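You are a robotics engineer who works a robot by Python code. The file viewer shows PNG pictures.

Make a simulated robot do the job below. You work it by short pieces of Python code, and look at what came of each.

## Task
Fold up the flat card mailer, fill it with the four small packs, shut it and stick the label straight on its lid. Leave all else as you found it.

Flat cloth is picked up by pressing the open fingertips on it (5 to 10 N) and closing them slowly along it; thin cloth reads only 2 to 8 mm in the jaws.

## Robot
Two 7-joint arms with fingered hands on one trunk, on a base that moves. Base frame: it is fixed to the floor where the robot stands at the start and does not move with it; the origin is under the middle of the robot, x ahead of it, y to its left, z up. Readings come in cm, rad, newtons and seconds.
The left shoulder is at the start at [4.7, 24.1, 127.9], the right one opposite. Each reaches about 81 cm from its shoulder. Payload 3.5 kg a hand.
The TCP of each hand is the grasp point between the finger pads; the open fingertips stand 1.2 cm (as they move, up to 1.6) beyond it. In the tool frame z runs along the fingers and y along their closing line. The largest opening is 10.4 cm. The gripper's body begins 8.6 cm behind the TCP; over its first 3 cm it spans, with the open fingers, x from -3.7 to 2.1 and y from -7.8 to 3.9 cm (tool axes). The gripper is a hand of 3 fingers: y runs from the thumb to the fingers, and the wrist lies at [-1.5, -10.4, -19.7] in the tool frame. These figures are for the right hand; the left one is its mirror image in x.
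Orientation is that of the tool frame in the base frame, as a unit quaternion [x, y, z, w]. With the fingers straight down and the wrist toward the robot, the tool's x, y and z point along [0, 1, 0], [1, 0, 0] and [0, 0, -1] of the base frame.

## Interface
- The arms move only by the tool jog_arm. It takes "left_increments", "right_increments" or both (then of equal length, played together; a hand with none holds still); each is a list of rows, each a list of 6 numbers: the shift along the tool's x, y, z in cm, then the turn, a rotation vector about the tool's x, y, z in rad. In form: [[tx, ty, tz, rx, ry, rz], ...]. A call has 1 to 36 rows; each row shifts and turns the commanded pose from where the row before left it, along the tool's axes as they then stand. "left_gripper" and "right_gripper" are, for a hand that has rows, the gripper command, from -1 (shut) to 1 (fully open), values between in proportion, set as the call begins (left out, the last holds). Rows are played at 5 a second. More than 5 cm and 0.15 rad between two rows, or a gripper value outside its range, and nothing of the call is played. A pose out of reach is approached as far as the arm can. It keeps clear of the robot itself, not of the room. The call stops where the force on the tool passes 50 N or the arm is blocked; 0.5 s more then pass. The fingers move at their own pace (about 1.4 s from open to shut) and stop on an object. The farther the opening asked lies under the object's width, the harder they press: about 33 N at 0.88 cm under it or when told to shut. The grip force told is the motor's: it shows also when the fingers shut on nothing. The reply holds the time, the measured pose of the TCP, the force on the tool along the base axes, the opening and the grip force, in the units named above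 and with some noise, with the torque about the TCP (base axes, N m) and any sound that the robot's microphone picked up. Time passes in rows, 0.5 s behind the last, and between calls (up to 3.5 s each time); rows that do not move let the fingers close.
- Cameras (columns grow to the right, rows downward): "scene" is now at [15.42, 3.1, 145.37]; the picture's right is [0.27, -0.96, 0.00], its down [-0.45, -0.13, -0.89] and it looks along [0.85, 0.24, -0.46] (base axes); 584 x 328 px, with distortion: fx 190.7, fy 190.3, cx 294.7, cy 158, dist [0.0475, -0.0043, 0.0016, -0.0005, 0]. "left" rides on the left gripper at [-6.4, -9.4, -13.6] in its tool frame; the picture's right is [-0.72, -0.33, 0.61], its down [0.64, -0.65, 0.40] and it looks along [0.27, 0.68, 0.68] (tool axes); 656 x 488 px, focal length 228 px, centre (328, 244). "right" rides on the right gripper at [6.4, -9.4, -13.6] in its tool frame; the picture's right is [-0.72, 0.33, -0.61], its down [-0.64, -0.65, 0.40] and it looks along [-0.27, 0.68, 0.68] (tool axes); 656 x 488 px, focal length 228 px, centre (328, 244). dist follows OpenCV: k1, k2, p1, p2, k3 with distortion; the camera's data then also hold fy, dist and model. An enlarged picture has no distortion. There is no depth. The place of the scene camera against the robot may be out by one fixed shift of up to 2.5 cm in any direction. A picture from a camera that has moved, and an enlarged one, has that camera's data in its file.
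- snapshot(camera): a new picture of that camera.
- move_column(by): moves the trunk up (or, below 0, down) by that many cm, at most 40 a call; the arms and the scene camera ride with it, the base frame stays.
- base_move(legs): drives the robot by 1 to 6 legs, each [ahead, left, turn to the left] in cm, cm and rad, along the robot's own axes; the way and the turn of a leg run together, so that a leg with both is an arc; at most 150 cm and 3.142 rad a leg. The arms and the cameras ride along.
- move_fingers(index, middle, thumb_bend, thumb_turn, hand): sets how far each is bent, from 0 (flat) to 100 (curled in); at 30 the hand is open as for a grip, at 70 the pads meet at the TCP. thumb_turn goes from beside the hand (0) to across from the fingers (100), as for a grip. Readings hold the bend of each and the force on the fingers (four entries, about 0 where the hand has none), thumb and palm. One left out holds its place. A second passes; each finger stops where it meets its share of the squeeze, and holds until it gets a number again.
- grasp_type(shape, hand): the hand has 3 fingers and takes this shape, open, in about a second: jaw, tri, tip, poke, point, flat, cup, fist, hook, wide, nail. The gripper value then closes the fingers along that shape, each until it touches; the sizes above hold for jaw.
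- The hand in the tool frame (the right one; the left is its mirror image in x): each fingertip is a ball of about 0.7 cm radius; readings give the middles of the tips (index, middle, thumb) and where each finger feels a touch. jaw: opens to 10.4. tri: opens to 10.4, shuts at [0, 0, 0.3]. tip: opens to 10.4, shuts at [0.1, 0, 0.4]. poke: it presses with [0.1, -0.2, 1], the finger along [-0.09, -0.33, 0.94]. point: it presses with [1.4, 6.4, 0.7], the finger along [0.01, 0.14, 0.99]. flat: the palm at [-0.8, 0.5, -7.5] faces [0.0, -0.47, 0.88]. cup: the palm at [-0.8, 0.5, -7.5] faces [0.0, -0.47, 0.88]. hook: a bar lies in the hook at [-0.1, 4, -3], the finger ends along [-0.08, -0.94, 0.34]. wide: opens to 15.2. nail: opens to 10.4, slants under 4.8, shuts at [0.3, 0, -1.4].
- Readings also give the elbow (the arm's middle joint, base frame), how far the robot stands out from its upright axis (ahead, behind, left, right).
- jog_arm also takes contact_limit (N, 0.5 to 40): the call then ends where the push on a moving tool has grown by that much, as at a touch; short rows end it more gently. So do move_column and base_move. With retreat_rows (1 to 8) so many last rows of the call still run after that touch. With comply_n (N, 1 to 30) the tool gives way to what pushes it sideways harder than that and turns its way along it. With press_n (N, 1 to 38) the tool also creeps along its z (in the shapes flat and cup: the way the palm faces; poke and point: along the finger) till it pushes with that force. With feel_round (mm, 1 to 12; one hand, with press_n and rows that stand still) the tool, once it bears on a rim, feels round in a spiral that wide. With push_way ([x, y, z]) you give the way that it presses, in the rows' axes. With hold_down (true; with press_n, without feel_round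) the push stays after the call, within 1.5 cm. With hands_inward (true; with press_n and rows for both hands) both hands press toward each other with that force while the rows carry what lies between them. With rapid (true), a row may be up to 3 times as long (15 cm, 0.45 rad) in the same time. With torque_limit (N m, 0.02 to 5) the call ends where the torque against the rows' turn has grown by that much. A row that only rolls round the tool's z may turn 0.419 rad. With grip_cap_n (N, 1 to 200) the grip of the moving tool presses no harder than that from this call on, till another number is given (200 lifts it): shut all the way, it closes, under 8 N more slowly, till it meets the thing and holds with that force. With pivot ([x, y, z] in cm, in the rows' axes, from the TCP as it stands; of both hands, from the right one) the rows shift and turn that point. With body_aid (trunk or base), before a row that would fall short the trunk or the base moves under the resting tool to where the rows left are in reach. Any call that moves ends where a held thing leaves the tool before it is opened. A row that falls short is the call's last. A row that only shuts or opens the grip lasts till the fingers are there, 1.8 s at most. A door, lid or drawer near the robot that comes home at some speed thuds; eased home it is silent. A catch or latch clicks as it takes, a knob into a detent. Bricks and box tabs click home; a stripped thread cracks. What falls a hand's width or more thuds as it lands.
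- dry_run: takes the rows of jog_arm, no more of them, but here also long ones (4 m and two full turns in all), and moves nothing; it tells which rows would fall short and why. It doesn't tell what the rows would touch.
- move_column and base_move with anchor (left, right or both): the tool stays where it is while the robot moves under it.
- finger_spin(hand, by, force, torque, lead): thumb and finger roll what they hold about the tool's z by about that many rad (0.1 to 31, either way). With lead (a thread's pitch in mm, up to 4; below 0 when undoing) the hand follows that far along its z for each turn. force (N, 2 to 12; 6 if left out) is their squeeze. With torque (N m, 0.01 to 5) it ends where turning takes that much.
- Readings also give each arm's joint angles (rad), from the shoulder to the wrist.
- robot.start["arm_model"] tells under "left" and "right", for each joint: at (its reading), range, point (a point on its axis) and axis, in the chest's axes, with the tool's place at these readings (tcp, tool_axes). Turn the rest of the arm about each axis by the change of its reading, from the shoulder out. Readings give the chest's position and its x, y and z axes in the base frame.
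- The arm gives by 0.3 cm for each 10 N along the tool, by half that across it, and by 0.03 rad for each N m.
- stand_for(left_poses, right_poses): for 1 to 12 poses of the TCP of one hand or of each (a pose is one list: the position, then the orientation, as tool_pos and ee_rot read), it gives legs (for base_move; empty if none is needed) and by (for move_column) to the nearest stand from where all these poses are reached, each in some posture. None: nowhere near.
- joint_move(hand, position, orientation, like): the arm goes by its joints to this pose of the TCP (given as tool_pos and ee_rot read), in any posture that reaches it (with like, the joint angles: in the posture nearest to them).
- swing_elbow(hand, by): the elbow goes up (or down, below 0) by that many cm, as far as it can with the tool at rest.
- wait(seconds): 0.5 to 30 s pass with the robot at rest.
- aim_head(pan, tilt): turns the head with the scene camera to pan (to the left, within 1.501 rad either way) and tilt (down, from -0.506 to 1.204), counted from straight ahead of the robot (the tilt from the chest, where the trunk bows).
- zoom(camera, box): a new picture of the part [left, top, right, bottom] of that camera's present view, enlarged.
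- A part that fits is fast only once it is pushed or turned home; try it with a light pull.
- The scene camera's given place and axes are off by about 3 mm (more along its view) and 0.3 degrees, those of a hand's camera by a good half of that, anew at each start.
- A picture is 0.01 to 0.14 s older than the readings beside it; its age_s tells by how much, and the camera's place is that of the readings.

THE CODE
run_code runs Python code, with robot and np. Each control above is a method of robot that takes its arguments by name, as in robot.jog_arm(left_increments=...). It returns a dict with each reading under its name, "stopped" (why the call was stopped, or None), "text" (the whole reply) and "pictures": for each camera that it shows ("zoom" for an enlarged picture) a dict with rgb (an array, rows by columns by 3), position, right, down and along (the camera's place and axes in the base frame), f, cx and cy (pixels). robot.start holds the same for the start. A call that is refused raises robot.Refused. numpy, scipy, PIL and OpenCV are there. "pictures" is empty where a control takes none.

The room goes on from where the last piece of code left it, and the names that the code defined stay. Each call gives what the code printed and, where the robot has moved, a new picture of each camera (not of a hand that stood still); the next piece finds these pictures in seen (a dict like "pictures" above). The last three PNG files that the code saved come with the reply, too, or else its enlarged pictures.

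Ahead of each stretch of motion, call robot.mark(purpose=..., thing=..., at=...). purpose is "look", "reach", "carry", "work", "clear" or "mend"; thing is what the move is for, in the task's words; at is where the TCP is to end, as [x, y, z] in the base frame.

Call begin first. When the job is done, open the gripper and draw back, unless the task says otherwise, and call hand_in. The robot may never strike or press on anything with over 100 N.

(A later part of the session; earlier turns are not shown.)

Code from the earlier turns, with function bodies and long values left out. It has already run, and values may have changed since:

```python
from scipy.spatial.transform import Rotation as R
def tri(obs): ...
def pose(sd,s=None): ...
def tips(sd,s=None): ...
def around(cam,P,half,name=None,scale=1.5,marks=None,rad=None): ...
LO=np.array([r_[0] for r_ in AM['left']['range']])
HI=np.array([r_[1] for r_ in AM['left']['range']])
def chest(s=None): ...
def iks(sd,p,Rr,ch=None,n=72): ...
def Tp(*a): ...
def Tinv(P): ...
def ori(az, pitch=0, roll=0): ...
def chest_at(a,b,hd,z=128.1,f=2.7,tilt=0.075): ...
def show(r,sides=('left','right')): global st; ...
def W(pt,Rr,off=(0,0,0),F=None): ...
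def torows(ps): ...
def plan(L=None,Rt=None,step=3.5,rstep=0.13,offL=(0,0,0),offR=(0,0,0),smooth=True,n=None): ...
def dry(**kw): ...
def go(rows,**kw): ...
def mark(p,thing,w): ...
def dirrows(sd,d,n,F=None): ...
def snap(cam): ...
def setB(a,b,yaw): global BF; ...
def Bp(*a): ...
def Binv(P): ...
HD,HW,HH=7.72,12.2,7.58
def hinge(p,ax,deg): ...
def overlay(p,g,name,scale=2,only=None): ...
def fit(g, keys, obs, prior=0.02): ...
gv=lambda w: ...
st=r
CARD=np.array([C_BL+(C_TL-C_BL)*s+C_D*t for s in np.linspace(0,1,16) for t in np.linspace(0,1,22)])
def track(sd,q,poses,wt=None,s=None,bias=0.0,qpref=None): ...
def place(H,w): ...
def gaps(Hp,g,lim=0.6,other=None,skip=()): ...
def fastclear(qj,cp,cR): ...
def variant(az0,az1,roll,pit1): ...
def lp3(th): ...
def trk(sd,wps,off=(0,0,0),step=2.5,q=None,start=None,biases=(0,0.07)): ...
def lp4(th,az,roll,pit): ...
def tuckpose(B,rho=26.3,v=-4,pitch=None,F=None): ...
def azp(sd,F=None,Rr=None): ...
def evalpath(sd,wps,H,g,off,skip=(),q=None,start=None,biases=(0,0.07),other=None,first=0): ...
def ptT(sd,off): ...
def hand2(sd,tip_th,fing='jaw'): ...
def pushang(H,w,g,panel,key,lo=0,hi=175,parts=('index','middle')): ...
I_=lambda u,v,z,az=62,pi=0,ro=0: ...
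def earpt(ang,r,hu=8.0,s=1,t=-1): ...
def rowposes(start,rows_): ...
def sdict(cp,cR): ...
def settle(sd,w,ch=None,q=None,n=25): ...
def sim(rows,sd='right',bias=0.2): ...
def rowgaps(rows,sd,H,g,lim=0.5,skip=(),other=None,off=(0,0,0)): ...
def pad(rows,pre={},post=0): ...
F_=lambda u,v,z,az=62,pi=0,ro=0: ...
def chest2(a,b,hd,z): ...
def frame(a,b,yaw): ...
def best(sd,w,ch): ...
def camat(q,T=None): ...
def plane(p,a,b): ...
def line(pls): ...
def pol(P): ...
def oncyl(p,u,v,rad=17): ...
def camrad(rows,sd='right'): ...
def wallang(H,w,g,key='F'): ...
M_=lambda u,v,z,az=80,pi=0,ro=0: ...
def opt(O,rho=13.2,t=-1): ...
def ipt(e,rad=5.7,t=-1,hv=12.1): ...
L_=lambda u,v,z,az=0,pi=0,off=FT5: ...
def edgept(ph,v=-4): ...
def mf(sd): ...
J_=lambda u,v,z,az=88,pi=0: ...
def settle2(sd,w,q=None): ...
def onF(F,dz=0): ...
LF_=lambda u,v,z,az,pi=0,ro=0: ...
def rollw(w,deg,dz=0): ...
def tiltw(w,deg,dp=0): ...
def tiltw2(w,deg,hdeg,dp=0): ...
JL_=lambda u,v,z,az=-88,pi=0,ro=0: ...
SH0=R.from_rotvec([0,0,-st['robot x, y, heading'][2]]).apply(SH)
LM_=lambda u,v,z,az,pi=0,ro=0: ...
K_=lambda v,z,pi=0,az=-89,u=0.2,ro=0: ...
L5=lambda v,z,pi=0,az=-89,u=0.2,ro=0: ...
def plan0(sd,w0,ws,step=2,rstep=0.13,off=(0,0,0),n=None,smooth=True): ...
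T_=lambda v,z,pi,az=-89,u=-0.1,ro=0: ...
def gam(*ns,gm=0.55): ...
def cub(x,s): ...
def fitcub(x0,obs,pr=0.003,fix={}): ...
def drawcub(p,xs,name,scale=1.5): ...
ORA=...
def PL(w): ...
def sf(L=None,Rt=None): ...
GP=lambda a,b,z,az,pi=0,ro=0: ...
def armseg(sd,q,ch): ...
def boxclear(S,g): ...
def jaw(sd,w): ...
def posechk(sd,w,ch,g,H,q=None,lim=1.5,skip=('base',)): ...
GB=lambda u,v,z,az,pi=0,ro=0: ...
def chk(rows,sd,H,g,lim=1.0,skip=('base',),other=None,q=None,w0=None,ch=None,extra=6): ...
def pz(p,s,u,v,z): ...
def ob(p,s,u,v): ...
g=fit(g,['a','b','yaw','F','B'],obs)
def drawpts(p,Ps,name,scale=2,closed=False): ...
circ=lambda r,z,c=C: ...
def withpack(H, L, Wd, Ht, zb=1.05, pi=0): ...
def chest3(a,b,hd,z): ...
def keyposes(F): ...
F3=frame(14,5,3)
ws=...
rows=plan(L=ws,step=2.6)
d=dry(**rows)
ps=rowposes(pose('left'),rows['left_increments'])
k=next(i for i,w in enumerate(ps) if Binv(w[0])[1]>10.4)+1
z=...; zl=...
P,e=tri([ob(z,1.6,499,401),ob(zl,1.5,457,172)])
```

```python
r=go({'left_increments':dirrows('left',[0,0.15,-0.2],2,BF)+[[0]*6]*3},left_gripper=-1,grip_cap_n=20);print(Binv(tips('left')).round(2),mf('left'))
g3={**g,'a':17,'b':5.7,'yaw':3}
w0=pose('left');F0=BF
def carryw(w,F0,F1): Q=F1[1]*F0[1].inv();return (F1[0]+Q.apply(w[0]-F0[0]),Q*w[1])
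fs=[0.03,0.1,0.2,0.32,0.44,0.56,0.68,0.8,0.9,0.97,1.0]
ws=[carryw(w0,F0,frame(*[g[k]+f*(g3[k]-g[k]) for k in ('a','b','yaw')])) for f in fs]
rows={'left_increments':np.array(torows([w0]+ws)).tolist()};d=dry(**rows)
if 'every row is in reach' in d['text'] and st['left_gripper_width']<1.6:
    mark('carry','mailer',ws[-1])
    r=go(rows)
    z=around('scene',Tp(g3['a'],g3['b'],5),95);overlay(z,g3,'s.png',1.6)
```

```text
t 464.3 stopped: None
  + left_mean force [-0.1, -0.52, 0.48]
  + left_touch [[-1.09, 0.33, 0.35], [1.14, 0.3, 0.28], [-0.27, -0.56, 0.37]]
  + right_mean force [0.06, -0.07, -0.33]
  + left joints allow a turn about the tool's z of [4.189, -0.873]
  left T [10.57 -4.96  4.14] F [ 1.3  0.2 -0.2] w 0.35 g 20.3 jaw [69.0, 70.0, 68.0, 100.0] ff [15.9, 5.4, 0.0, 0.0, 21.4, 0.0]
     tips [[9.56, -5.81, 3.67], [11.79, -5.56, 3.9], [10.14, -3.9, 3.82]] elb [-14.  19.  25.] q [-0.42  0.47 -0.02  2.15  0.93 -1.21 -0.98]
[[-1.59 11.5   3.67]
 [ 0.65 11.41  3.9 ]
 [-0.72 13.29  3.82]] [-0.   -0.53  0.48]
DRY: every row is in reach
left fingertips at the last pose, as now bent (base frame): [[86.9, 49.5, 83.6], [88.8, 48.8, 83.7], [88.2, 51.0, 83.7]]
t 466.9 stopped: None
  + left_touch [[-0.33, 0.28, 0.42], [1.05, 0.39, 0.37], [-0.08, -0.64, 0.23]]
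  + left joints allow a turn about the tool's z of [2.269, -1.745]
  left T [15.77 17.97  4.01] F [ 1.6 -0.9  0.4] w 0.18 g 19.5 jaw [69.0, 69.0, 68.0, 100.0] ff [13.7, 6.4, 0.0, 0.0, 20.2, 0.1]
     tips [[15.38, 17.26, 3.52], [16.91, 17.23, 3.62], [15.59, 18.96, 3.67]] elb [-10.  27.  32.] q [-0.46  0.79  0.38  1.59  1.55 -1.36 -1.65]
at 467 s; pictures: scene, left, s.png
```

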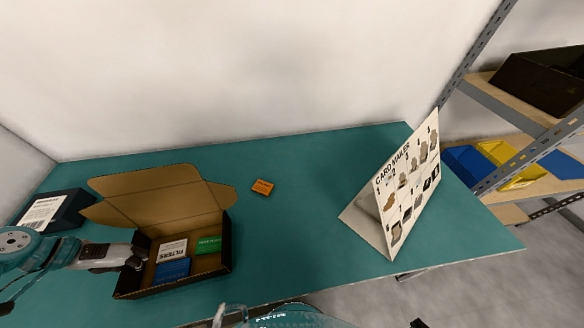

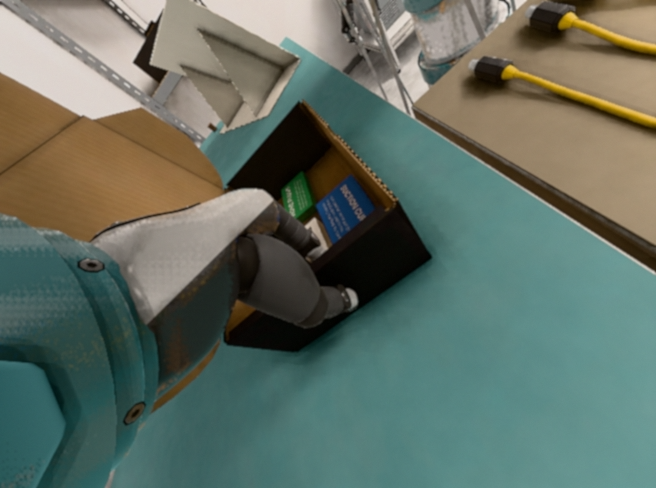

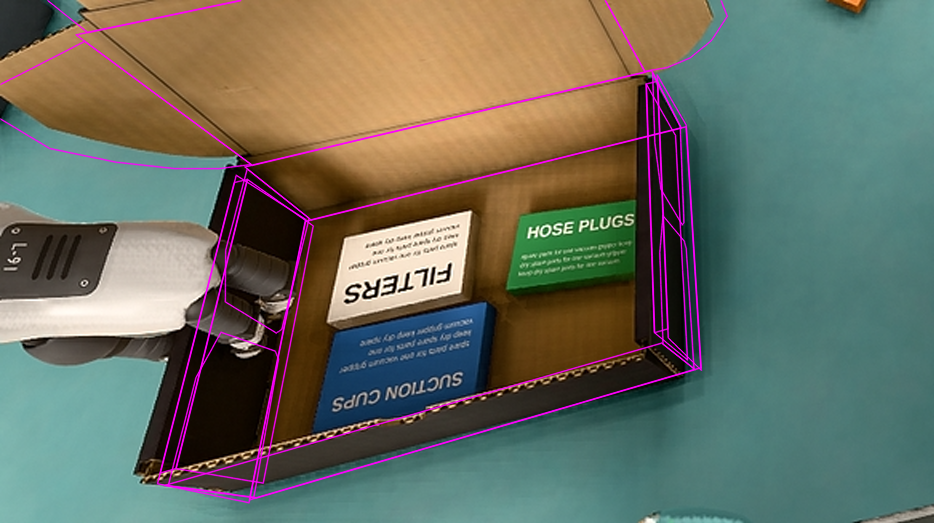

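```python
g=dict(g3);setB(g['a'],g['b'],g['yaw'])
mark('reach','orange pack (seal rings)',GP(35.9,-17.3,0.9,55,0,-14))
x,y,h=st['robot x, y, heading']
r=robot.base_move(legs=[[0,0,float(np.radians(3.5)-0.342-h)]],anchor='both');show(r)
r=robot.move_column(by=3,anchor='both');show(r)
SH=R.from_rotvec([0,0,r['robot x, y, heading'][2]]).apply(SH0);print(Tinv([*r['robot x, y, heading'][:2],0]),np.degrees(r['robot x, y, heading'][2]+0.342),r['chest position'])
z=around('scene',Tp(g['a'],g['b'],8),105,'s.png',1.6)
zl=around('left',Bp(-3,6,4),170,'l.png',1.5)
zo=around('scene',Tp(35.9,-17.3,1),22);drawcub(zo,[ORA],'o.png')
```

```text
t 470.2 stopped: None
  + left_touch [[-0.51, 0.36, 0.43], [1.1, 0.42, 0.47], [-0.01, -0.63, 0.27]]
  left T [15.7  17.85  4.12] F [-0.2  0.5  0.6] w 0.17 g 20.4 jaw [69.0, 69.0, 68.0, 100.0] ff [13.0, 6.6, 0.1, 0.0, 20.0, 0.0]
     tips [[15.29, 17.1, 3.72], [16.85, 17.11, 3.73], [15.69, 18.97, 3.8]] elb [-10.  24.  28.] q [ 0.22  0.71 -0.16  1.39  1.38 -1.51 -1.63]
  right T [-15.99 -52.76  -8.13] F [ 0.4 -0.5 -0.3] w 5.42 g 0.0 jaw [49.0, 49.0, 49.0, 100.0] ff [0.0, 0.1, 0.0, 0.1, 0.0, 0.0]
     tips [[-12.76, -51.56, -7.96], [-12.39, -53.08, -8.02], [-19.27, -53.37, -9.11]] elb [-22. -67.  35.] q [-0.56  0.99 -1.23  1.5  -1.62 -1.06  2.56]
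t 471.3 stopped: None
  + left_touch [[-0.53, 0.27, 0.38], [1.07, 0.34, 0.38], [0.02, -0.66, 0.34]]
  left T [15.69 17.87  4.11] F [-0.7  0.9  2.3] w 0.17 g 20.0 jaw [69.0, 69.0, 68.0, 100.0] ff [13.3, 6.8, 0.0, 0.0, 20.4, 0.1]
     tips [[15.27, 17.11, 3.71], [16.83, 17.13, 3.72], [15.67, 18.99, 3.79]] elb [-10.  24.  30.] q [ 0.25  0.67 -0.19  1.26  1.35 -1.48 -1.71]
  right T [-16.01 -52.79  -8.13] F [-0.8  0.  -0.5] w 5.42 g 0.2 jaw [49.0, 49.0, 49.0, 100.0] ff [0.0, 0.0, 0.0, 0.0, 0.1, 0.1]
     tips [[-12.78, -51.59, -7.96], [-12.41, -53.11, -8.02], [-19.29, -53.4, -9.11]] elb [-22. -66.  35.] q [-0.51  0.91 -1.25  1.37 -1.66 -1.03  2.62]
[-18.67 -18.95 -80.  ] 3.3231552117587775 [44.93, 26.19, 133.39]
at 471 s; pictures: scene, s.png, l.png, o.png
```

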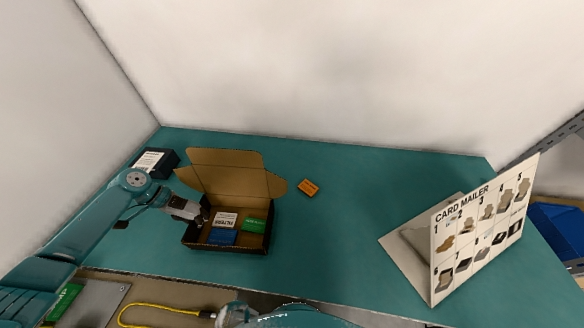

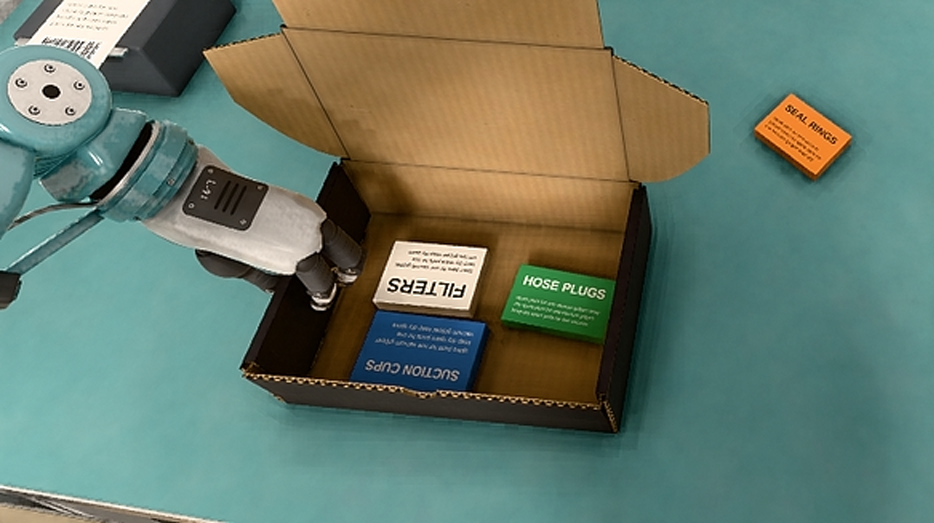

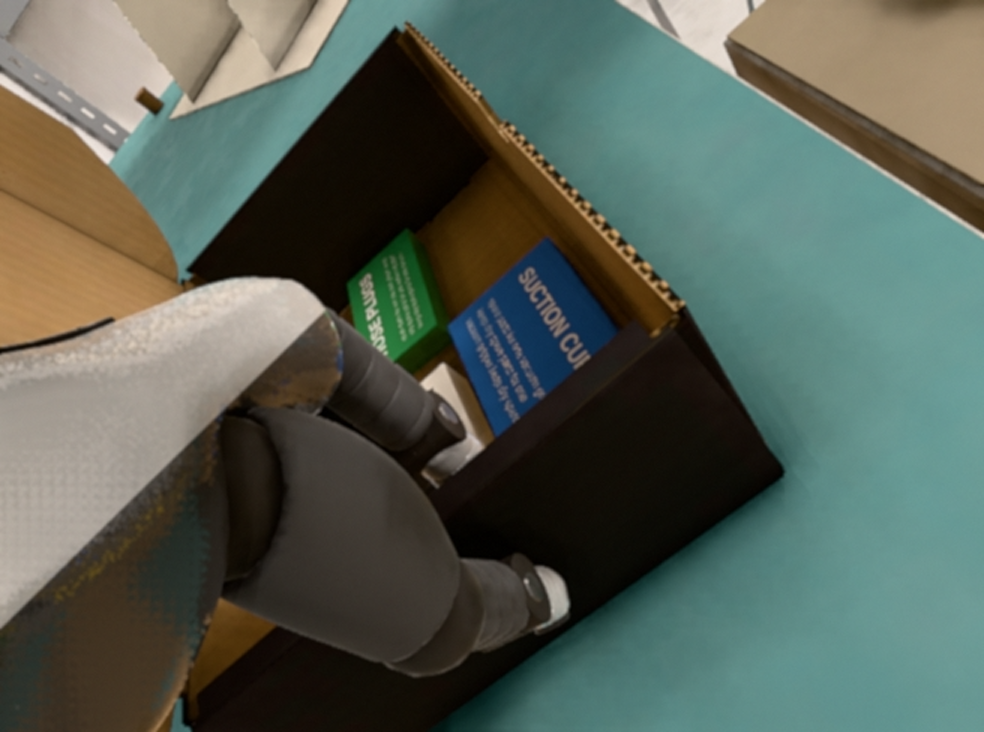

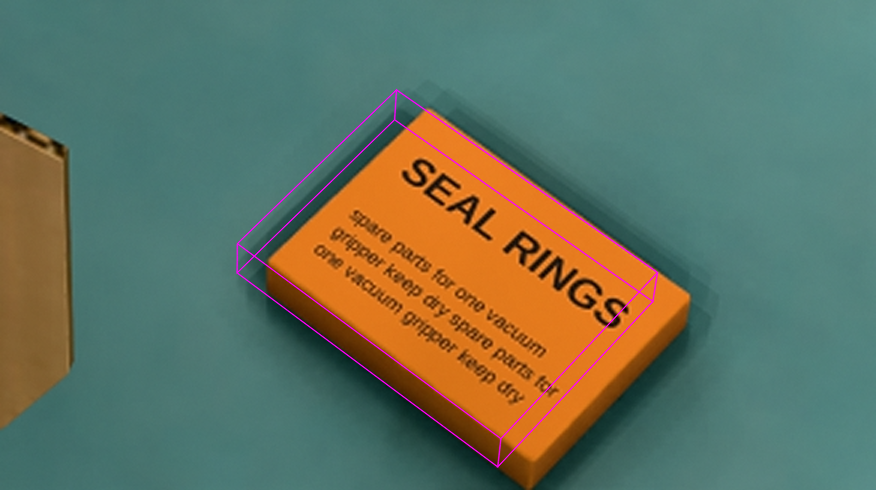

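```python
def model(g):
    G=lambda k,d=0.0:g.get(k,d);out={};LW=G('LW',11.1);LL=G('LL',14.85);DD=G('DD',6.6);TL=G('TL',6.9)
    def add(n,M,pts): out[n]=(M@np.array([[x,y,0,1] for x,y in pts]).T).T[:,:3]
    M0=np.eye(4);M0[:3,:3]=R.from_euler('ZYX',[G('yaw'),G('tp'),G('tr')],degrees=True).as_matrix();M0[:3,3]=[G('a'),G('b'),0.12+G('h')]
    add('base',M0,[(-HD,-HW),(HD,-HW),(HD,HW),(-HD,HW)])
    for nm,s in (('F',-1),('B',1)):
        Mw=M0@hinge([s*HD,0,0],[0,-s,0],G(nm));e=HD+HH
        add(nm,Mw,[(s*HD,-11.85),(s*e,-11.85),(s*e,11.85),(s*HD,11.85)])
        if nm=='B':
            Ml=Mw@hinge([e,0,0],[0,-1,0],G('lid'));f=e+LL;TW=LW-0.15
            add('lid',Ml,[(e,-LW),(f,-LW),(f,LW),(e,LW)])
            add('tuck',Ml@hinge([f,0,0],[0,-1,0],G('tuck')),[(f,-TW),(f+TL-1.7,-TW+.15),(f+TL-.5,-TW+.65),(f+TL,-TW+1.85),(f+TL,TW-1.85),(f+TL-.5,TW-.65),(f+TL-1.7,TW-.15),(f,TW)])
            for sn,t in (('R',-1),('L',1)):
                add('D'+sn,Ml@hinge([0,t*LW,0],[t,0,0],G('D'+sn)),[(e+.1,t*LW),(e+.5,t*(LW+1.55)),(e+1.6,t*(LW+3.25)),(e+3.6,t*(LW+5.05)),(e+6.3,t*(LW+DD)),(f-3.1,t*(LW+DD)),(f-.6,t*LW)])
    for sn,t in (('R',-1),('L',1)):
        Mo=M0@hinge([0,t*HW,0],[t,0,0],G('O'+sn));add('O'+sn,Mo,[(-7.85,t*HW),(-7.85,t*19.8),(7.85,t*19.8),(7.85,t*HW)])
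        Ms=Mo@hinge([0,t*19.8,0],[t,0,0],G('S'+sn));add('S'+sn,Ms,[(-7.4,t*19.8),(-7.4,t*20.5),(7.4,t*20.5),(7.4,t*19.8)])
        Mi=Ms@hinge([0,t*20.5,0],[t,0,0],G('I'+sn));add('I'+sn,Mi,[(-7.4,t*20.5),(-7.15,t*27.85),(7.15,t*27.85),(7.4,t*20.5)])
    return out
g.update(LW=11.1,LL=14.85,DD=6.6,TL=6.9)
obs=[(z,1.6,'base',0,620,434),(z,1.6,'base',3,286,404),(z,1.6,'F',1,606,406),(z,1.6,'F',2,248,376),(z,1.6,'lid',3,341,158),(z,1.6,'lid',0,628,182),(z,1.6,'lid',2,286,28),(z,1.6,'lid',1,612,52),(z,1.6,'DL',5,204,51),(z,1.6,'DR',5,709,103),
     (zl,1.5,'base',3,783,473),(zl,1.5,'F',2,684,306),(zl,1.5,'F',1,407,24),(zl,1.5,'lid',0,178,282)]
g=fit(g,['a','b','yaw','F','B','lid','DL','DR','LW','LL'],obs);overlay(z,g,'s.png',1.6);overlay(zl,g,'l.png',1.5)
G=dict(g);setB(g['a'],g['b'],g['yaw'])
wO=GP(35.75,-17.5,0.92,55,0,-12);hovO=GP(35.6,-17.6,4.0,55,0,-12)
ws=[GP(-11,-50,-1,33,8,0),GP(-4,-44,6,38,4,-4),GP(10,-33,8.5,46,0,-8),GP(28,-21.5,8,54,0,-12),hovO]
rows=plan(Rt=ws,step=4);o=chk(rows,'right',jaw('right',9),g,1.0);camrad(rows);d=dry(**rows)
Hs=[np.vstack(list(place(jaw('right',9),w).values())) for w in rowposes(pose('right'),rows['right_increments'])]
print('hand-card',min(np.linalg.norm(S[:,None,:3]-CARD[None],axis=2).min() for S in Hs),'table',min(np.maximum(-1.5-S[:,0]-S[:,3],S[:,2]-S[:,3]).min() for S in Hs))
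print(posechk('right',wO,chest(),g,jaw('right',9)))
```

```text
{'a': 16.89, 'b': 6.09, 'yaw': 1.84, 'F': 86.64, 'B': 86.68, 'lid': -3.11, 'DL': -1.86, 'DR': 12.69, 'LW': 11.29, 'LL': 14.45} err [0.25 0.07 0.51 0.25 0.45 0.23 0.28 0.21 0.24 0.01 0.13 0.21 0.38 0.03]
right rows 19 card 4.8 armbox 9.7 margin 0.14 err -0.0 end [ 0.66  0.04 -0.79  1.    0.46 -0.78 -0.35] [  5. -41.  30.]
   0 [-14.6 -52.2  -5.6] [('thumb', 'table', -7.4), ('index', 'table', -5.8), ('middle', 'table', -5.9)]
   1 [-13.  -51.2  -3.2] [('thumb', 'table', -4.9), ('index', 'table', -3.4), ('middle', 'table', -3.5)]
   2 [-11.2 -50.1  -0.8] [('thumb', 'table', -2.5), ('index', 'table', -1.1), ('middle', 'table', -1.2)]
   3 [ -9.1 -48.6   1.8] [('thumb', 'table', 0.2)]
cam radius min 21.1, z min 6.9
DRY: every row is in reach
right fingertips at the last pose, as now bent (base frame): [[97.3, 12.4, 83.9], [98.3, 11.0, 84.2], [92.0, 7.9, 84.1]]
hand-card 8.35930711290904 table 2.0145794924564973
('d56 card9.4 m0.35 e0.0 box8.9', array([  5., -38.,  30.]), [])
at 471 s; pictures: scene, s.png, l.png
```

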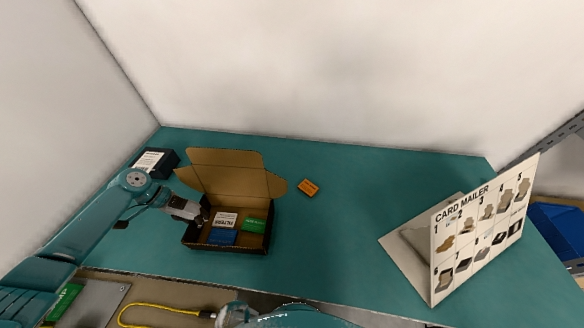

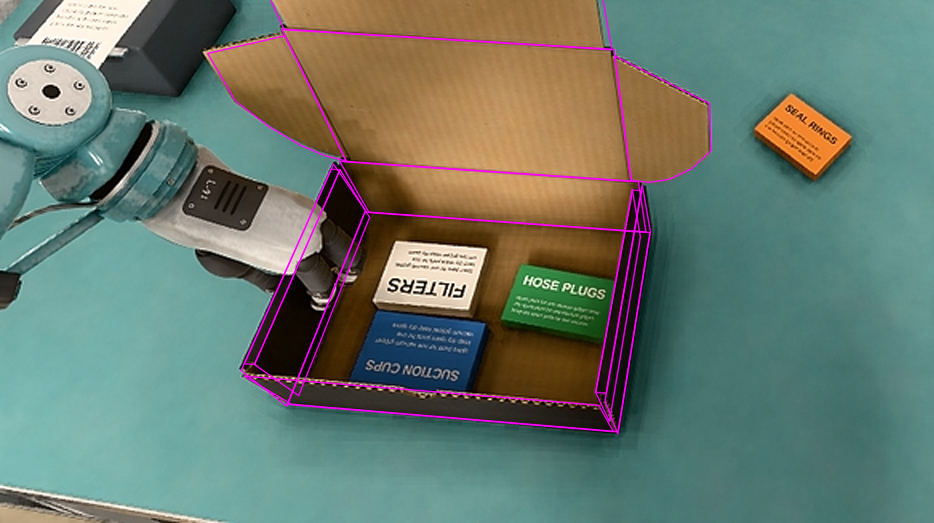

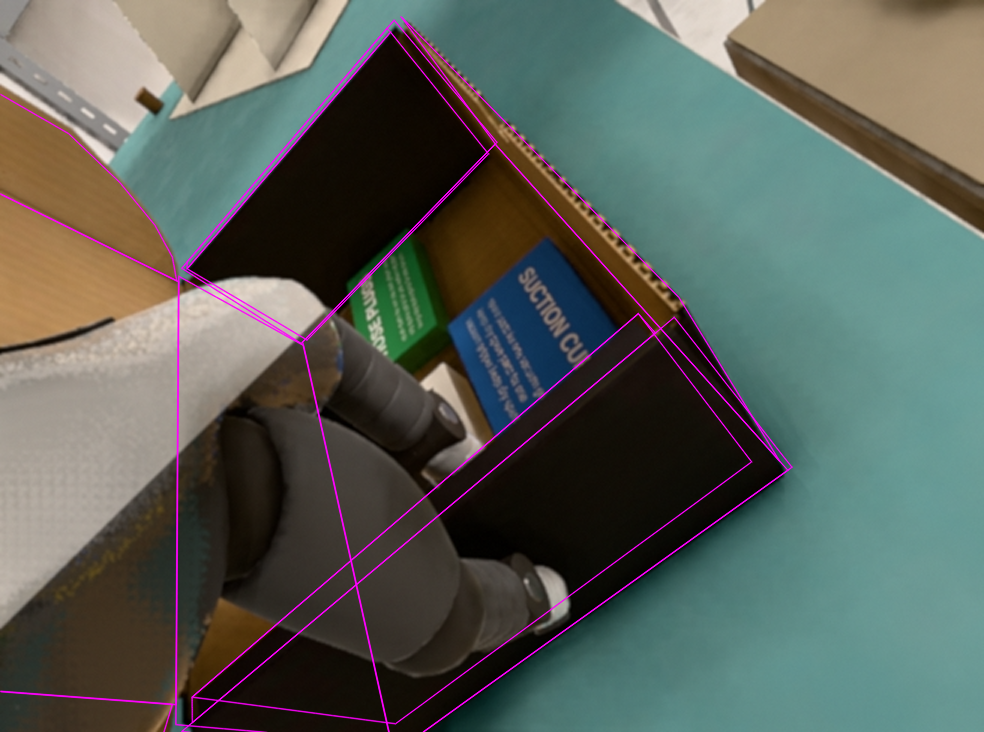

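```python
def cardprof(rows,w0=None,q=None,biases=(0.0,0.05,0.2)):
    ps=rowposes(w0 or pose('right'),rows['right_increments']);ch=chest();q=np.array(st['right_joint angles']) if q is None else q
    for b in biases:
        Q=track('right',q,ps,bias=b);print('   b',b,[int(fastclear(x,*ch)) for x in Q],'m%.2f'%np.minimum(Q-LO,HI-Q).min(),Q[-1].round(1))
A=[GP(-11,-49,-1,33,8,0),GP(-4,-42,6,36,4,-4)]
for nm,mid,ro in (('a',[GP(9,-27,9,40,0,-12),GP(24,-17,11,48,0,-16)],-12),('b',[GP(8,-26,10,35,0,-15),GP(22,-17,13,42,0,-18),GP(32,-17,10,50,0,-16)],-15),('c',[GP(8,-27,9,30,0,-10),GP(22,-18,9,35,0,-15),GP(32,-17.5,7,45,0,-15)],-15),('d',[GP(8,-26,10,35,0,-20),GP(22,-18,10,45,0,-25),GP(32,-17.5,8,52,0,-22)],-20)):
    rows=plan(Rt=A+mid+[GP(35.6,-17.6,4.0,55,0,ro),GP(35.75,-17.5,0.92,55,0,ro)],step=4);print(nm);chk(rows,'right',jaw('right',9),g,-20);cardprof(rows)
    print('   hand-box',min(min([x[2] for x in gaps(place(jaw('right',9),w),g,10) if x[1]!='table']+[10]) for w in rowposes(pose('right'),rows['right_increments'])))
```

```text
a
right rows 20 card 6.7 armbox 8.9 margin 0.12 err -0.0 end [ 0.66 -0.04 -0.72  0.82  0.46 -0.67 -0.47] [  5. -39.  30.]
   b 0.0 [31, 30, 29, 28, 26, 25, 23, 21, 20, 19, 17, 15, 13, 12, 10, 8, 7, 6, 6, 7] m0.12 [ 0.8  0.1 -1.1  0.8  0.6 -0.6 -0.2]
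   b 0.05 [31, 30, 29, 28, 26, 25, 23, 21, 20, 19, 18, 16, 14, 13, 11, 10, 8, 6, 6, 7] m0.12 [ 0.7  0.  -1.   0.8  0.6 -0.6 -0.3]
   b 0.2 [31, 30, 29, 28, 26, 25, 23, 21, 20, 19, 19, 17, 16, 14, 13, 11, 9, 7, 7, 8] m0.12 [ 0.7 -0.  -0.8  0.8  0.5 -0.6 -0.4]
   hand-box 0.2
b
right rows 21 card 7.4 armbox 8.2 margin 0.10 err -0.0 end [ 0.64 -0.03 -0.74  0.85  0.37 -0.66 -0.41] [  5. -39.  29.]
   b 0.0 [31, 30, 29, 28, 26, 25, 23, 22, 22, 21, 20, 18, 16, 14, 13, 11, 9, 7, 6, 6, 7] m0.10 [ 0.7  0.  -1.1  0.9  0.5 -0.6 -0.2]
   b 0.05 [31, 30, 29, 28, 26, 25, 23, 22, 22, 21, 21, 19, 17, 16, 14, 13, 10, 8, 7, 7, 8] m0.10 [ 0.7  0.  -0.9  0.9  0.4 -0.6 -0.3]
   b 0.2 [31, 30, 29, 28, 26, 25, 23, 22, 22, 22, 22, 21, 19, 18, 16, 15, 12, 10, 8, 7, 8] m0.10 [ 0.7 -0.  -0.8  0.9  0.4 -0.6 -0.3]
   hand-box 0.1
c
right rows 20 card 7.2 armbox 8.2 margin 0.11 err -0.0 end [ 0.64 -0.03 -0.75  0.85  0.37 -0.66 -0.41] [  5. -39.  29.]
   b 0.0 [31, 30, 29, 28, 26, 25, 23, 22, 21, 20, 19, 17, 15, 13, 12, 10, 8, 7, 6, 7] m0.11 [ 0.8  0.1 -1.1  0.9  0.5 -0.6 -0.1]
   b 0.05 [31, 30, 29, 28, 26, 25, 23, 22, 21, 20, 19, 18, 16, 15, 13, 12, 9, 8, 7, 8] m0.11 [ 0.7  0.  -1.   0.9  0.5 -0.6 -0.2]
   b 0.2 [31, 30, 29, 28, 26, 25, 23, 22, 21, 21, 20, 19, 18, 17, 16, 14, 11, 9, 8, 8] m0.11 [ 0.7 -0.  -0.8  0.9  0.4 -0.6 -0.3]
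   hand-box 0.9
d
right rows 20 card 8.0 armbox 7.1 margin 0.09 err -0.0 end [ 0.61 -0.04 -0.77  0.9   0.2  -0.64 -0.31] [  4. -39.  29.]
   b 0.0 [31, 30, 29, 28, 26, 24, 23, 23, 23, 22, 21, 18, 16, 14, 13, 11, 9, 7, 7, 8] m0.09 [ 0.7  0.1 -1.1  0.9  0.3 -0.6 -0.1]
   b 0.05 [31, 30, 29, 28, 26, 24, 23, 23, 23, 22, 21, 20, 18, 16, 14, 12, 10, 8, 8, 8] m0.09 [ 0.7  0.  -0.9  0.9  0.3 -0.6 -0.2]
   b 0.2 [31, 30, 29, 28, 26, 24, 23, 23, 23, 23, 23, 22, 20, 18, 17, 14, 12, 10, 8, 9] m0.09 [ 0.6 -0.  -0.8  0.9  0.2 -0.6 -0.3]
   hand-box 0.3
at 471 s; pictures: none, as the robot has not moved
```

```python
ws=A+[GP(8,-28,9,32,0,-10),GP(22,-20.5,8.5,38,0,-14)]
rows=plan(Rt=ws,step=4);o=chk(rows,'right',jaw('right',9),g,-20);camrad(rows);d=dry(**rows)
print('   hand-box',min(min([x[2] for x in gaps(place(jaw('right',9),w),g,10) if x[1]!='table']+[10]) for w in rowposes(pose('right'),rows['right_increments'])))
if o[0]>8 and 'every row is in reach' in d['text']:
    r=go(rows,right_gripper=gv(9.0),grip_cap_n=200);print('card now',fastclear(np.array(st['right_joint angles']),*chest()))
    zo=around('right',Tp(35.9,-17.3,1),60);drawcub(zo,[ORA],'o.png')
    for az,ro in ((55,-12),(48,-14),(55,-18)):
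        rows=plan(Rt=[GP(32,-18,6.5,az-5,0,ro),GP(35.6,-17.6,3.5,az,0,ro),GP(35.75,-17.5,0.92,az,0,ro)],step=3);cardprof(rows)
```

```text
right rows 15 card 11.9 armbox 16.5 margin 0.11 err -0.0 end [ 0.25  0.18 -0.82  1.82 -0.09 -1.24  0.2 ] [ -6. -46.  24.]
cam radius min 13.9, z min 7.0
DRY: every row is in reach
right fingertips at the last pose, as now bent (base frame): [[84.2, 13.4, 88.3], [84.7, 11.8, 88.7], [77.8, 10.7, 88.6]]
   hand-box 4.4
t 474.9 stopped: None
  + left_touch [[-0.09, 0.2, 0.4], [1.06, 0.42, 0.44], [0.12, -0.5, 0.32]]
  + right joints allow a turn about the tool's z of [1.047, -2.967]
  right T [ 21.71 -20.29   8.8 ] F [ 0.3  0.4 -0.1] w 9.05 g 0.0 jaw [35.0, 36.0, 35.0, 98.0] ff [0.0, 0.0, 0.0, 0.0, 0.1, 0.1]
     tips [[25.46, -16.73, 8.24], [26.5, -18.02, 8.66], [17.58, -23.63, 8.55]] elb [  0. -49.  28.] q [ 0.48  0.34 -1.12  1.81  0.01 -1.24  0.52]
card now 10.494488401222043
   b 0.0 [8, 7, 6, 5, 6, 7] m0.46 [ 0.8  0.1 -1.2  0.8  0.7 -0.5 -0.2]
   b 0.05 [8, 7, 6, 6, 6, 7] m0.44 [ 0.8  0.  -1.1  0.8  0.6 -0.6 -0.2]
   b 0.2 [9, 8, 7, 6, 7, 8] m0.40 [ 0.7  0.  -0.9  0.8  0.6 -0.6 -0.4]
   b 0.0 [9, 7, 7, 6, 7, 8] m0.44 [ 0.8  0.  -1.1  0.8  0.4 -0.6  0.1]
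   b 0.05 [9, 8, 7, 7, 7, 8] m0.42 [ 0.7  0.  -1.   0.8  0.4 -0.6  0. ]
   b 0.2 [9, 9, 8, 8, 8, 9] m0.37 [ 0.7 -0.  -0.9  0.8  0.3 -0.6 -0.1]
   b 0.0 [9, 7, 6, 6, 6, 7] m0.47 [ 0.8  0.1 -1.2  0.9  0.4 -0.6  0. ]
   b 0.05 [9, 8, 7, 6, 7, 7] m0.45 [ 0.7  0.  -1.1  0.9  0.4 -0.6 -0.1]
   b 0.2 [9, 8, 8, 7, 7, 8] m0.41 [ 0.7  0.  -0.9  0.9  0.3 -0.6 -0.2]
at 475 s; pictures: scene, right, o.png
```

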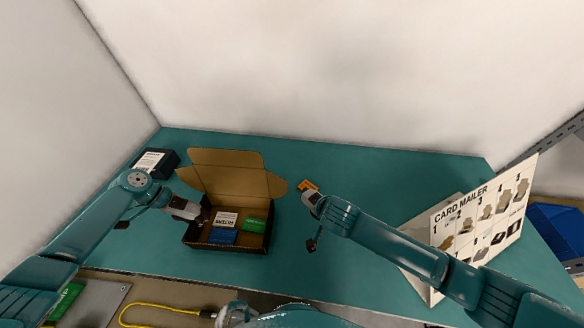

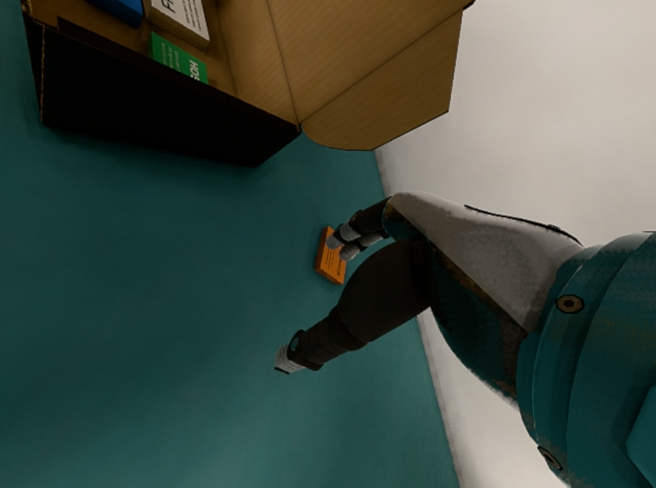

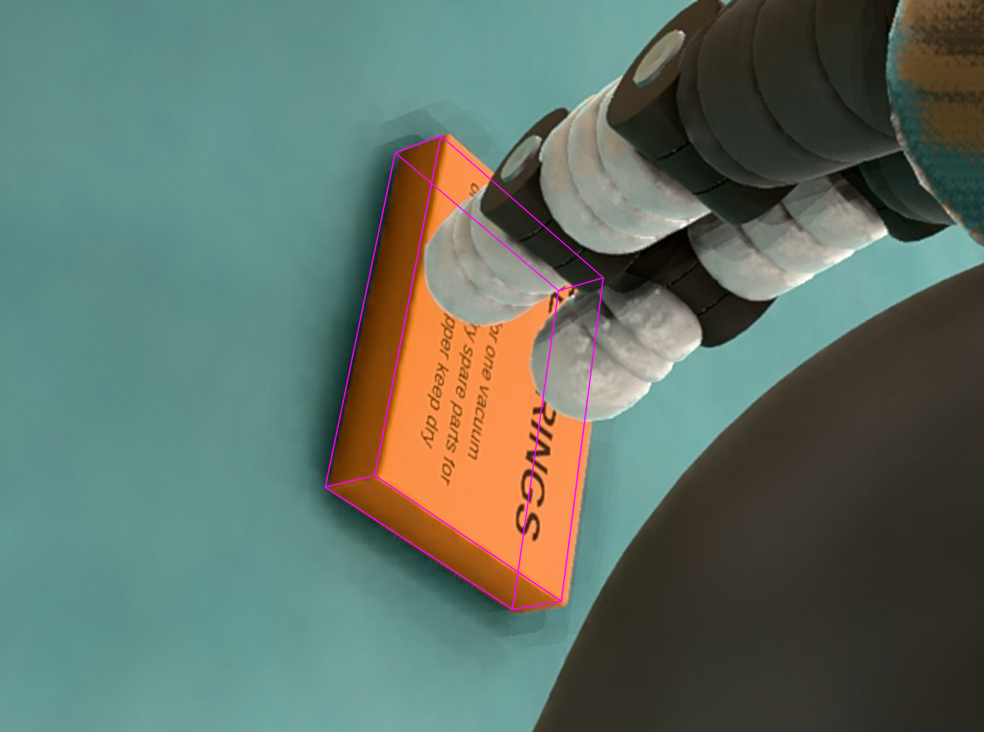

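```python
wO=GP(35.95,-17.3,0.95,49,0,-13)
ws=[GP(30.5,-17.5,6.8,34,0,-15),GP(35.6,-17.2,3.4,42,0,-14),GP(35.95,-17.3,1.7,48,0,-13)]
rows=plan(Rt=ws,step=3);cardprof(rows);o=chk(rows,'right',jaw('right',9),g,1.0);d=dry(**plan(Rt=ws+[wO],step=3))
if o[0]>7 and 'every row is in reach' in d['text']:
    r=go(rows);c=fastclear(np.array(st['right_joint angles']),*chest());print('card now',c)
    zo=around('right',Tp(35.9,-17.3,1),110);drawcub(zo,[ORA],'o.png')
```

```text
b 0.0 [9, 8, 8, 8, 8, 7] m0.45 [ 0.8  0.  -1.1  0.8  0.4 -0.6  0.1]
   b 0.05 [9, 9, 9, 8, 8, 8] m0.42 [ 0.7  0.  -1.   0.8  0.4 -0.6 -0. ]
   b 0.2 [10, 10, 10, 10, 9, 9] m0.37 [ 0.7 -0.  -0.8  0.8  0.3 -0.7 -0.1]
right rows 6 card 8.3 armbox 6.5 margin 0.33 err -0.0 end [ 0.63 -0.07 -0.7   0.85  0.24 -0.69 -0.24] [  5. -38.  30.]
   5 [ 35.9 -17.2   2. ] [('index', 'table', 0.9)]
DRY: every row is in reach
right fingertips at the last pose, as now bent (base frame): [[99.8, 12.9, 80.9], [100.6, 11.5, 81.2], [90.9, 7.3, 81.1]]
t 476.6 stopped: None
  + left_touch [[-0.49, 0.39, 0.52], [1.2, 0.4, 0.34], [0.12, -0.6, 0.34]]
  + right joints allow a turn about the tool's z of [0.873, -0.349]
  right T [ 36.14 -17.19   2.02] F [-0.3  0.4  0.1] w 9.05 g 0.0 jaw [35.0, 36.0, 35.0, 98.0] ff [0.0, 0.0, 0.1, 0.0, 0.1, 0.0]
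     tips [[39.2, -13.02, 1.49], [40.45, -14.11, 1.89], [32.65, -21.19, 1.74]] elb [  7. -40.  32.] q [ 0.78  0.04 -1.11  0.83  0.43 -0.62  0.04]
card now 8.082438487259324
at 477 s; pictures: scene, right, o.png
```

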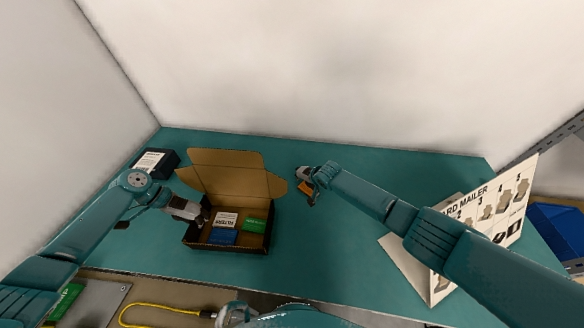

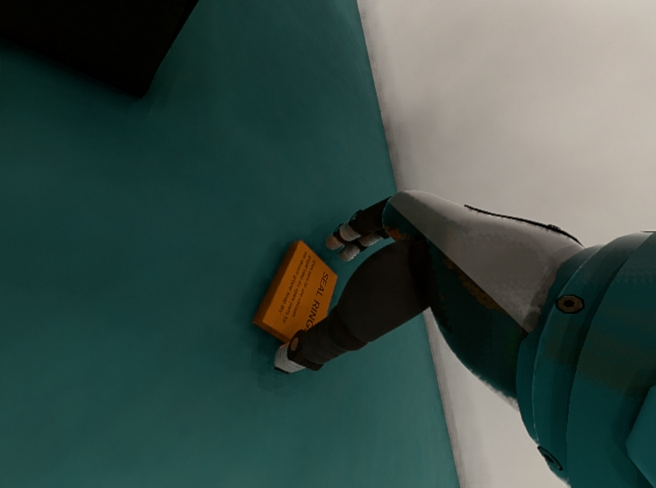

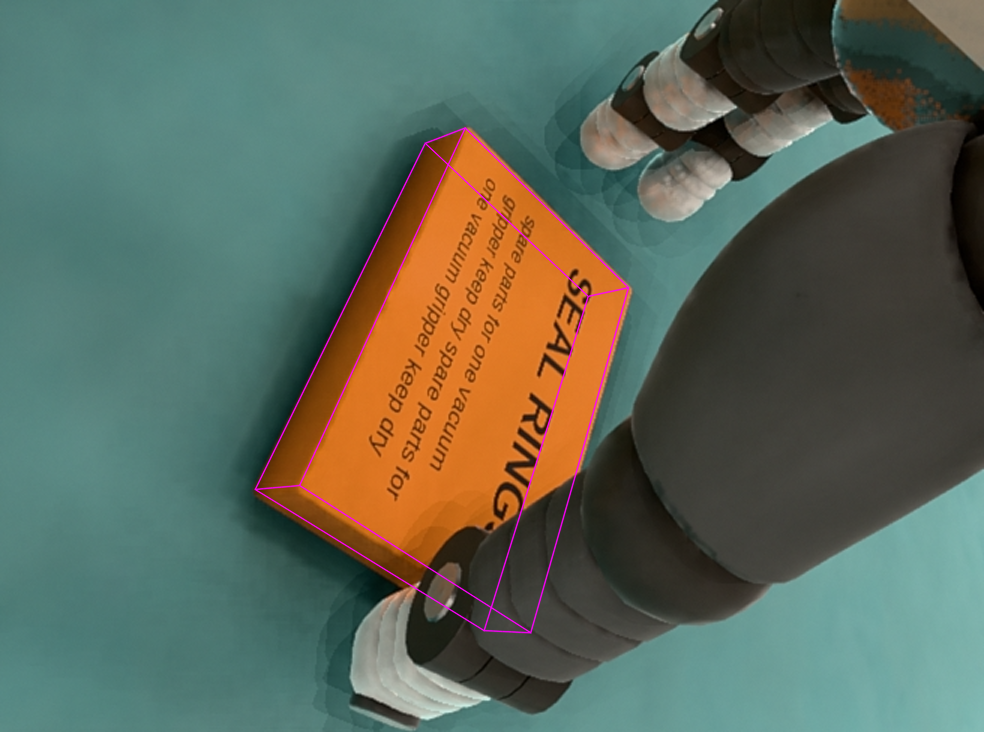

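```python
wO=GP(35.95,-17.3,0.88,48,0,-10)
r=go(plan(Rt=[wO],n=2),contact_limit=4)
r=go({'right_increments':[[0]*6]*4},right_gripper=gv(5.9),grip_cap_n=11);print('card now',fastclear(np.array(st['right_joint angles']),*chest()))
zo=around('right',Tp(35.9,-17.3,1),110);drawcub(zo,[ORA],'o.png')
HO_=withpack(jaw('right',6.9),5.2,6.95,1.1,0.9)
ws=[GP(35.3,-17.4,3.2,44,0,-13),GP(29,-18,6.5,36,0,-14),GP(20,-17.5,9.5,45,0,-12),GB(-2.8,-14,10.4,76,0,-10),GB(-2.9,-5.6,10,90,0,-10),GB(-2.9,-4.9,6.5,90,0,-10),GB(-2.9,-4.9,2.3,90,0,-10)]
rows=plan(Rt=ws,step=3.2);o=chk(rows,'right',HO_,g,0.7,other=place(jaw('left',1),pose('left')));cardprof(rows);camrad(rows);d=dry(**rows)
```

```text
t 477.3 stopped: None
  + left_touch [[-0.47, 0.46, 0.57], [1.22, 0.5, 0.4], [0.06, -0.58, 0.31]]
  + right joints allow a turn about the tool's z of [0.873, -0.175]
  right T [ 35.94 -17.48   1.28] F [ 0.1 -0.6 -0.4] w 9.05 g 0.0 jaw [35.0, 36.0, 35.0, 98.0] ff [0.0, 0.0, 0.0, 0.0, 0.0, 0.0]
     tips [[39.04, -13.32, 0.79], [40.29, -14.45, 1.11], [32.4, -21.43, 0.98]] elb [  8. -40.  32.] q [ 0.78  0.03 -1.11  0.79  0.53 -0.58 -0.02]
t 479.0 stopped: None
  + left_mean force [0.23, 0.34, 0.08]
  + left_touch [[-0.44, 0.47, 0.47], [1.19, 0.39, 0.36], [0.09, -0.56, 0.38]]
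  + right_mean force [0.22, 0.02, 0.2]
  + right_touch [[0.6, 3.27, 0.36], [-1.27, 3.46, 0.41], [0.12, -3.62, 0.26]]
  + right joints allow a turn about the tool's z of [0.873, -0.175]
  right T [ 35.91 -17.45   1.28] F [-0.3 -0.   0.5] w 6.5 g 11.1 jaw [46.0, 45.0, 45.0, 99.0] ff [5.7, 4.0, 0.0, 0.1, 9.6, 0.0]
     tips [[38.15, -14.27, 0.82], [39.4, -15.33, 1.08], [33.23, -20.52, 0.94]] elb [  8. -40.  32.] q [ 0.78  0.03 -1.11  0.79  0.53 -0.58 -0.02]
card now 8.003635502781501
right rows 16 card 7.7 armbox 7.3 margin 0.21 err -0.0 end [ 0.51 -0.2  -1.13  1.07  0.54 -0.82 -0.62] [ -0. -34.  28.]
   b 0.0 [7, 7, 8, 9, 10, 10, 10, 10, 10, 10, 10, 10, 10, 11, 12, 13] m0.26 [ 0.7 -0.1 -1.5  1.1  0.7 -0.7 -0.4]
   b 0.05 [7, 7, 9, 9, 11, 12, 12, 12, 12, 11, 11, 11, 12, 13, 14, 15] m0.24 [ 0.6 -0.2 -1.3  1.1  0.6 -0.8 -0.5]
   b 0.2 [8, 8, 10, 11, 13, 14, 14, 13, 13, 13, 13, 12, 13, 14, 15, 16] m0.23 [ 0.6 -0.2 -1.2  1.1  0.6 -0.8 -0.6]
cam radius min 22.0, z min 15.6
DRY: every row is in reach
right fingertips at the last pose, as now bent (base frame): [[81.4, 38.5, 82.4], [83.1, 38.2, 82.7], [79.6, 30.8, 82.6]]
at 479 s; pictures: scene, right, o.png
```

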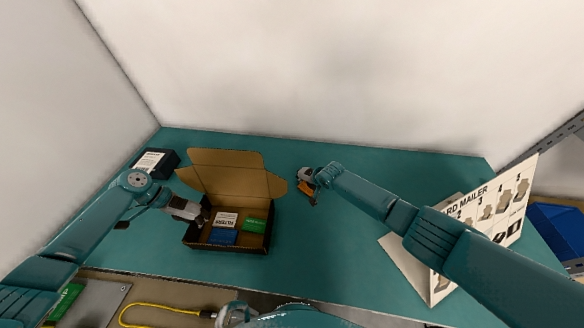

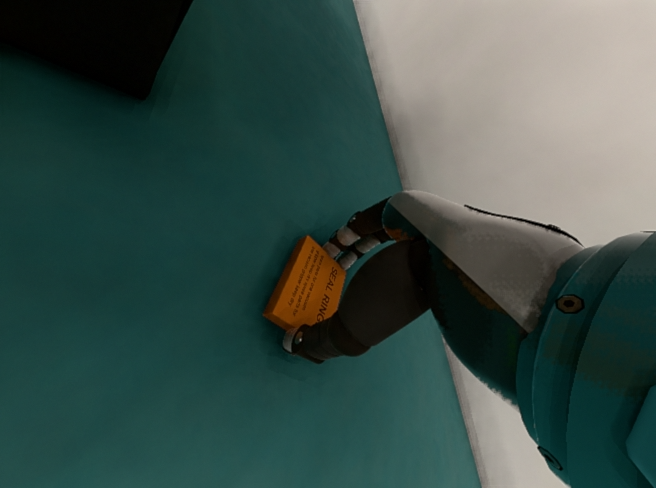

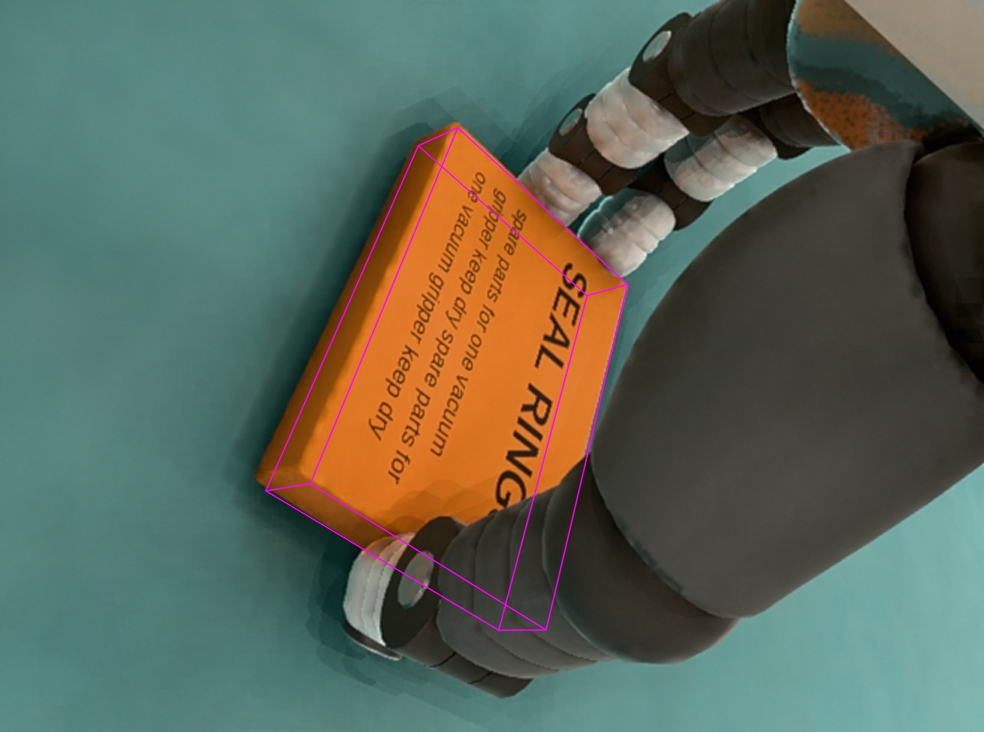

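```python
ws=[GP(35.3,-17.4,3.2,43,0,-13),GP(29,-18,6.5,35,0,-14),GP(20,-17.5,9.5,43,0,-12),GB(-2.8,-14,10.4,72,0,-10),GB(-2.9,-6.0,10,84,0,-10),GB(-2.9,-5.4,6.5,84.5,0,-10),GB(-2.9,-5.4,3.0,84.5,0,-10)]
rows=plan(Rt=ws,step=3.2);o=chk(rows,'right',HO_,g,0.7)
mark('carry','orange pack (seal rings)',GB(-2.9,-5.4,1.15,84.5,0,-10))
if o[0]>7.5:
    r=go(rows)
    z=around('scene',Bp(0,-2,3),60);overlay(z,g,'s.png',1.6)
    zr=snap('right');overlay(zr,g,'r.png',1.5)
```

```text
right rows 15 card 7.8 armbox 7.1 margin 0.23 err -0.0 end [ 0.49 -0.17 -1.14  1.16  0.43 -0.84 -0.45] [ -1. -35.  28.]
   14 [14.1  0.6  3.3] [('thumb', 'IR', 0.7)]
t 482.4 stopped: None
  + left_touch [[-0.55, 0.45, 0.47], [1.21, 0.37, 0.37], [0.1, -0.56, 0.35]]
  + right_touch [[0.56, 3.3, 0.43], [-1.16, 3.54, 0.38], [0.15, -3.67, 0.31]]
  + right joints allow a turn about the tool's z of [0.524, -0.698]
  right T [14.03  0.7   3.53] F [-0.  -0.8  0.5] w 6.55 g 10.1 jaw [46.0, 45.0, 45.0, 99.0] ff [5.4, 3.9, 0.0, 0.0, 9.2, 0.1]
     tips [[13.75, 4.58, 3.05], [15.38, 4.55, 3.29], [13.7, -3.4, 3.32]] elb [  5. -36.  31.] q [ 0.76 -0.1  -1.54  1.17  0.62 -0.71 -0.1 ]
at 482 s; pictures: scene, right, s.png, r.png
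```

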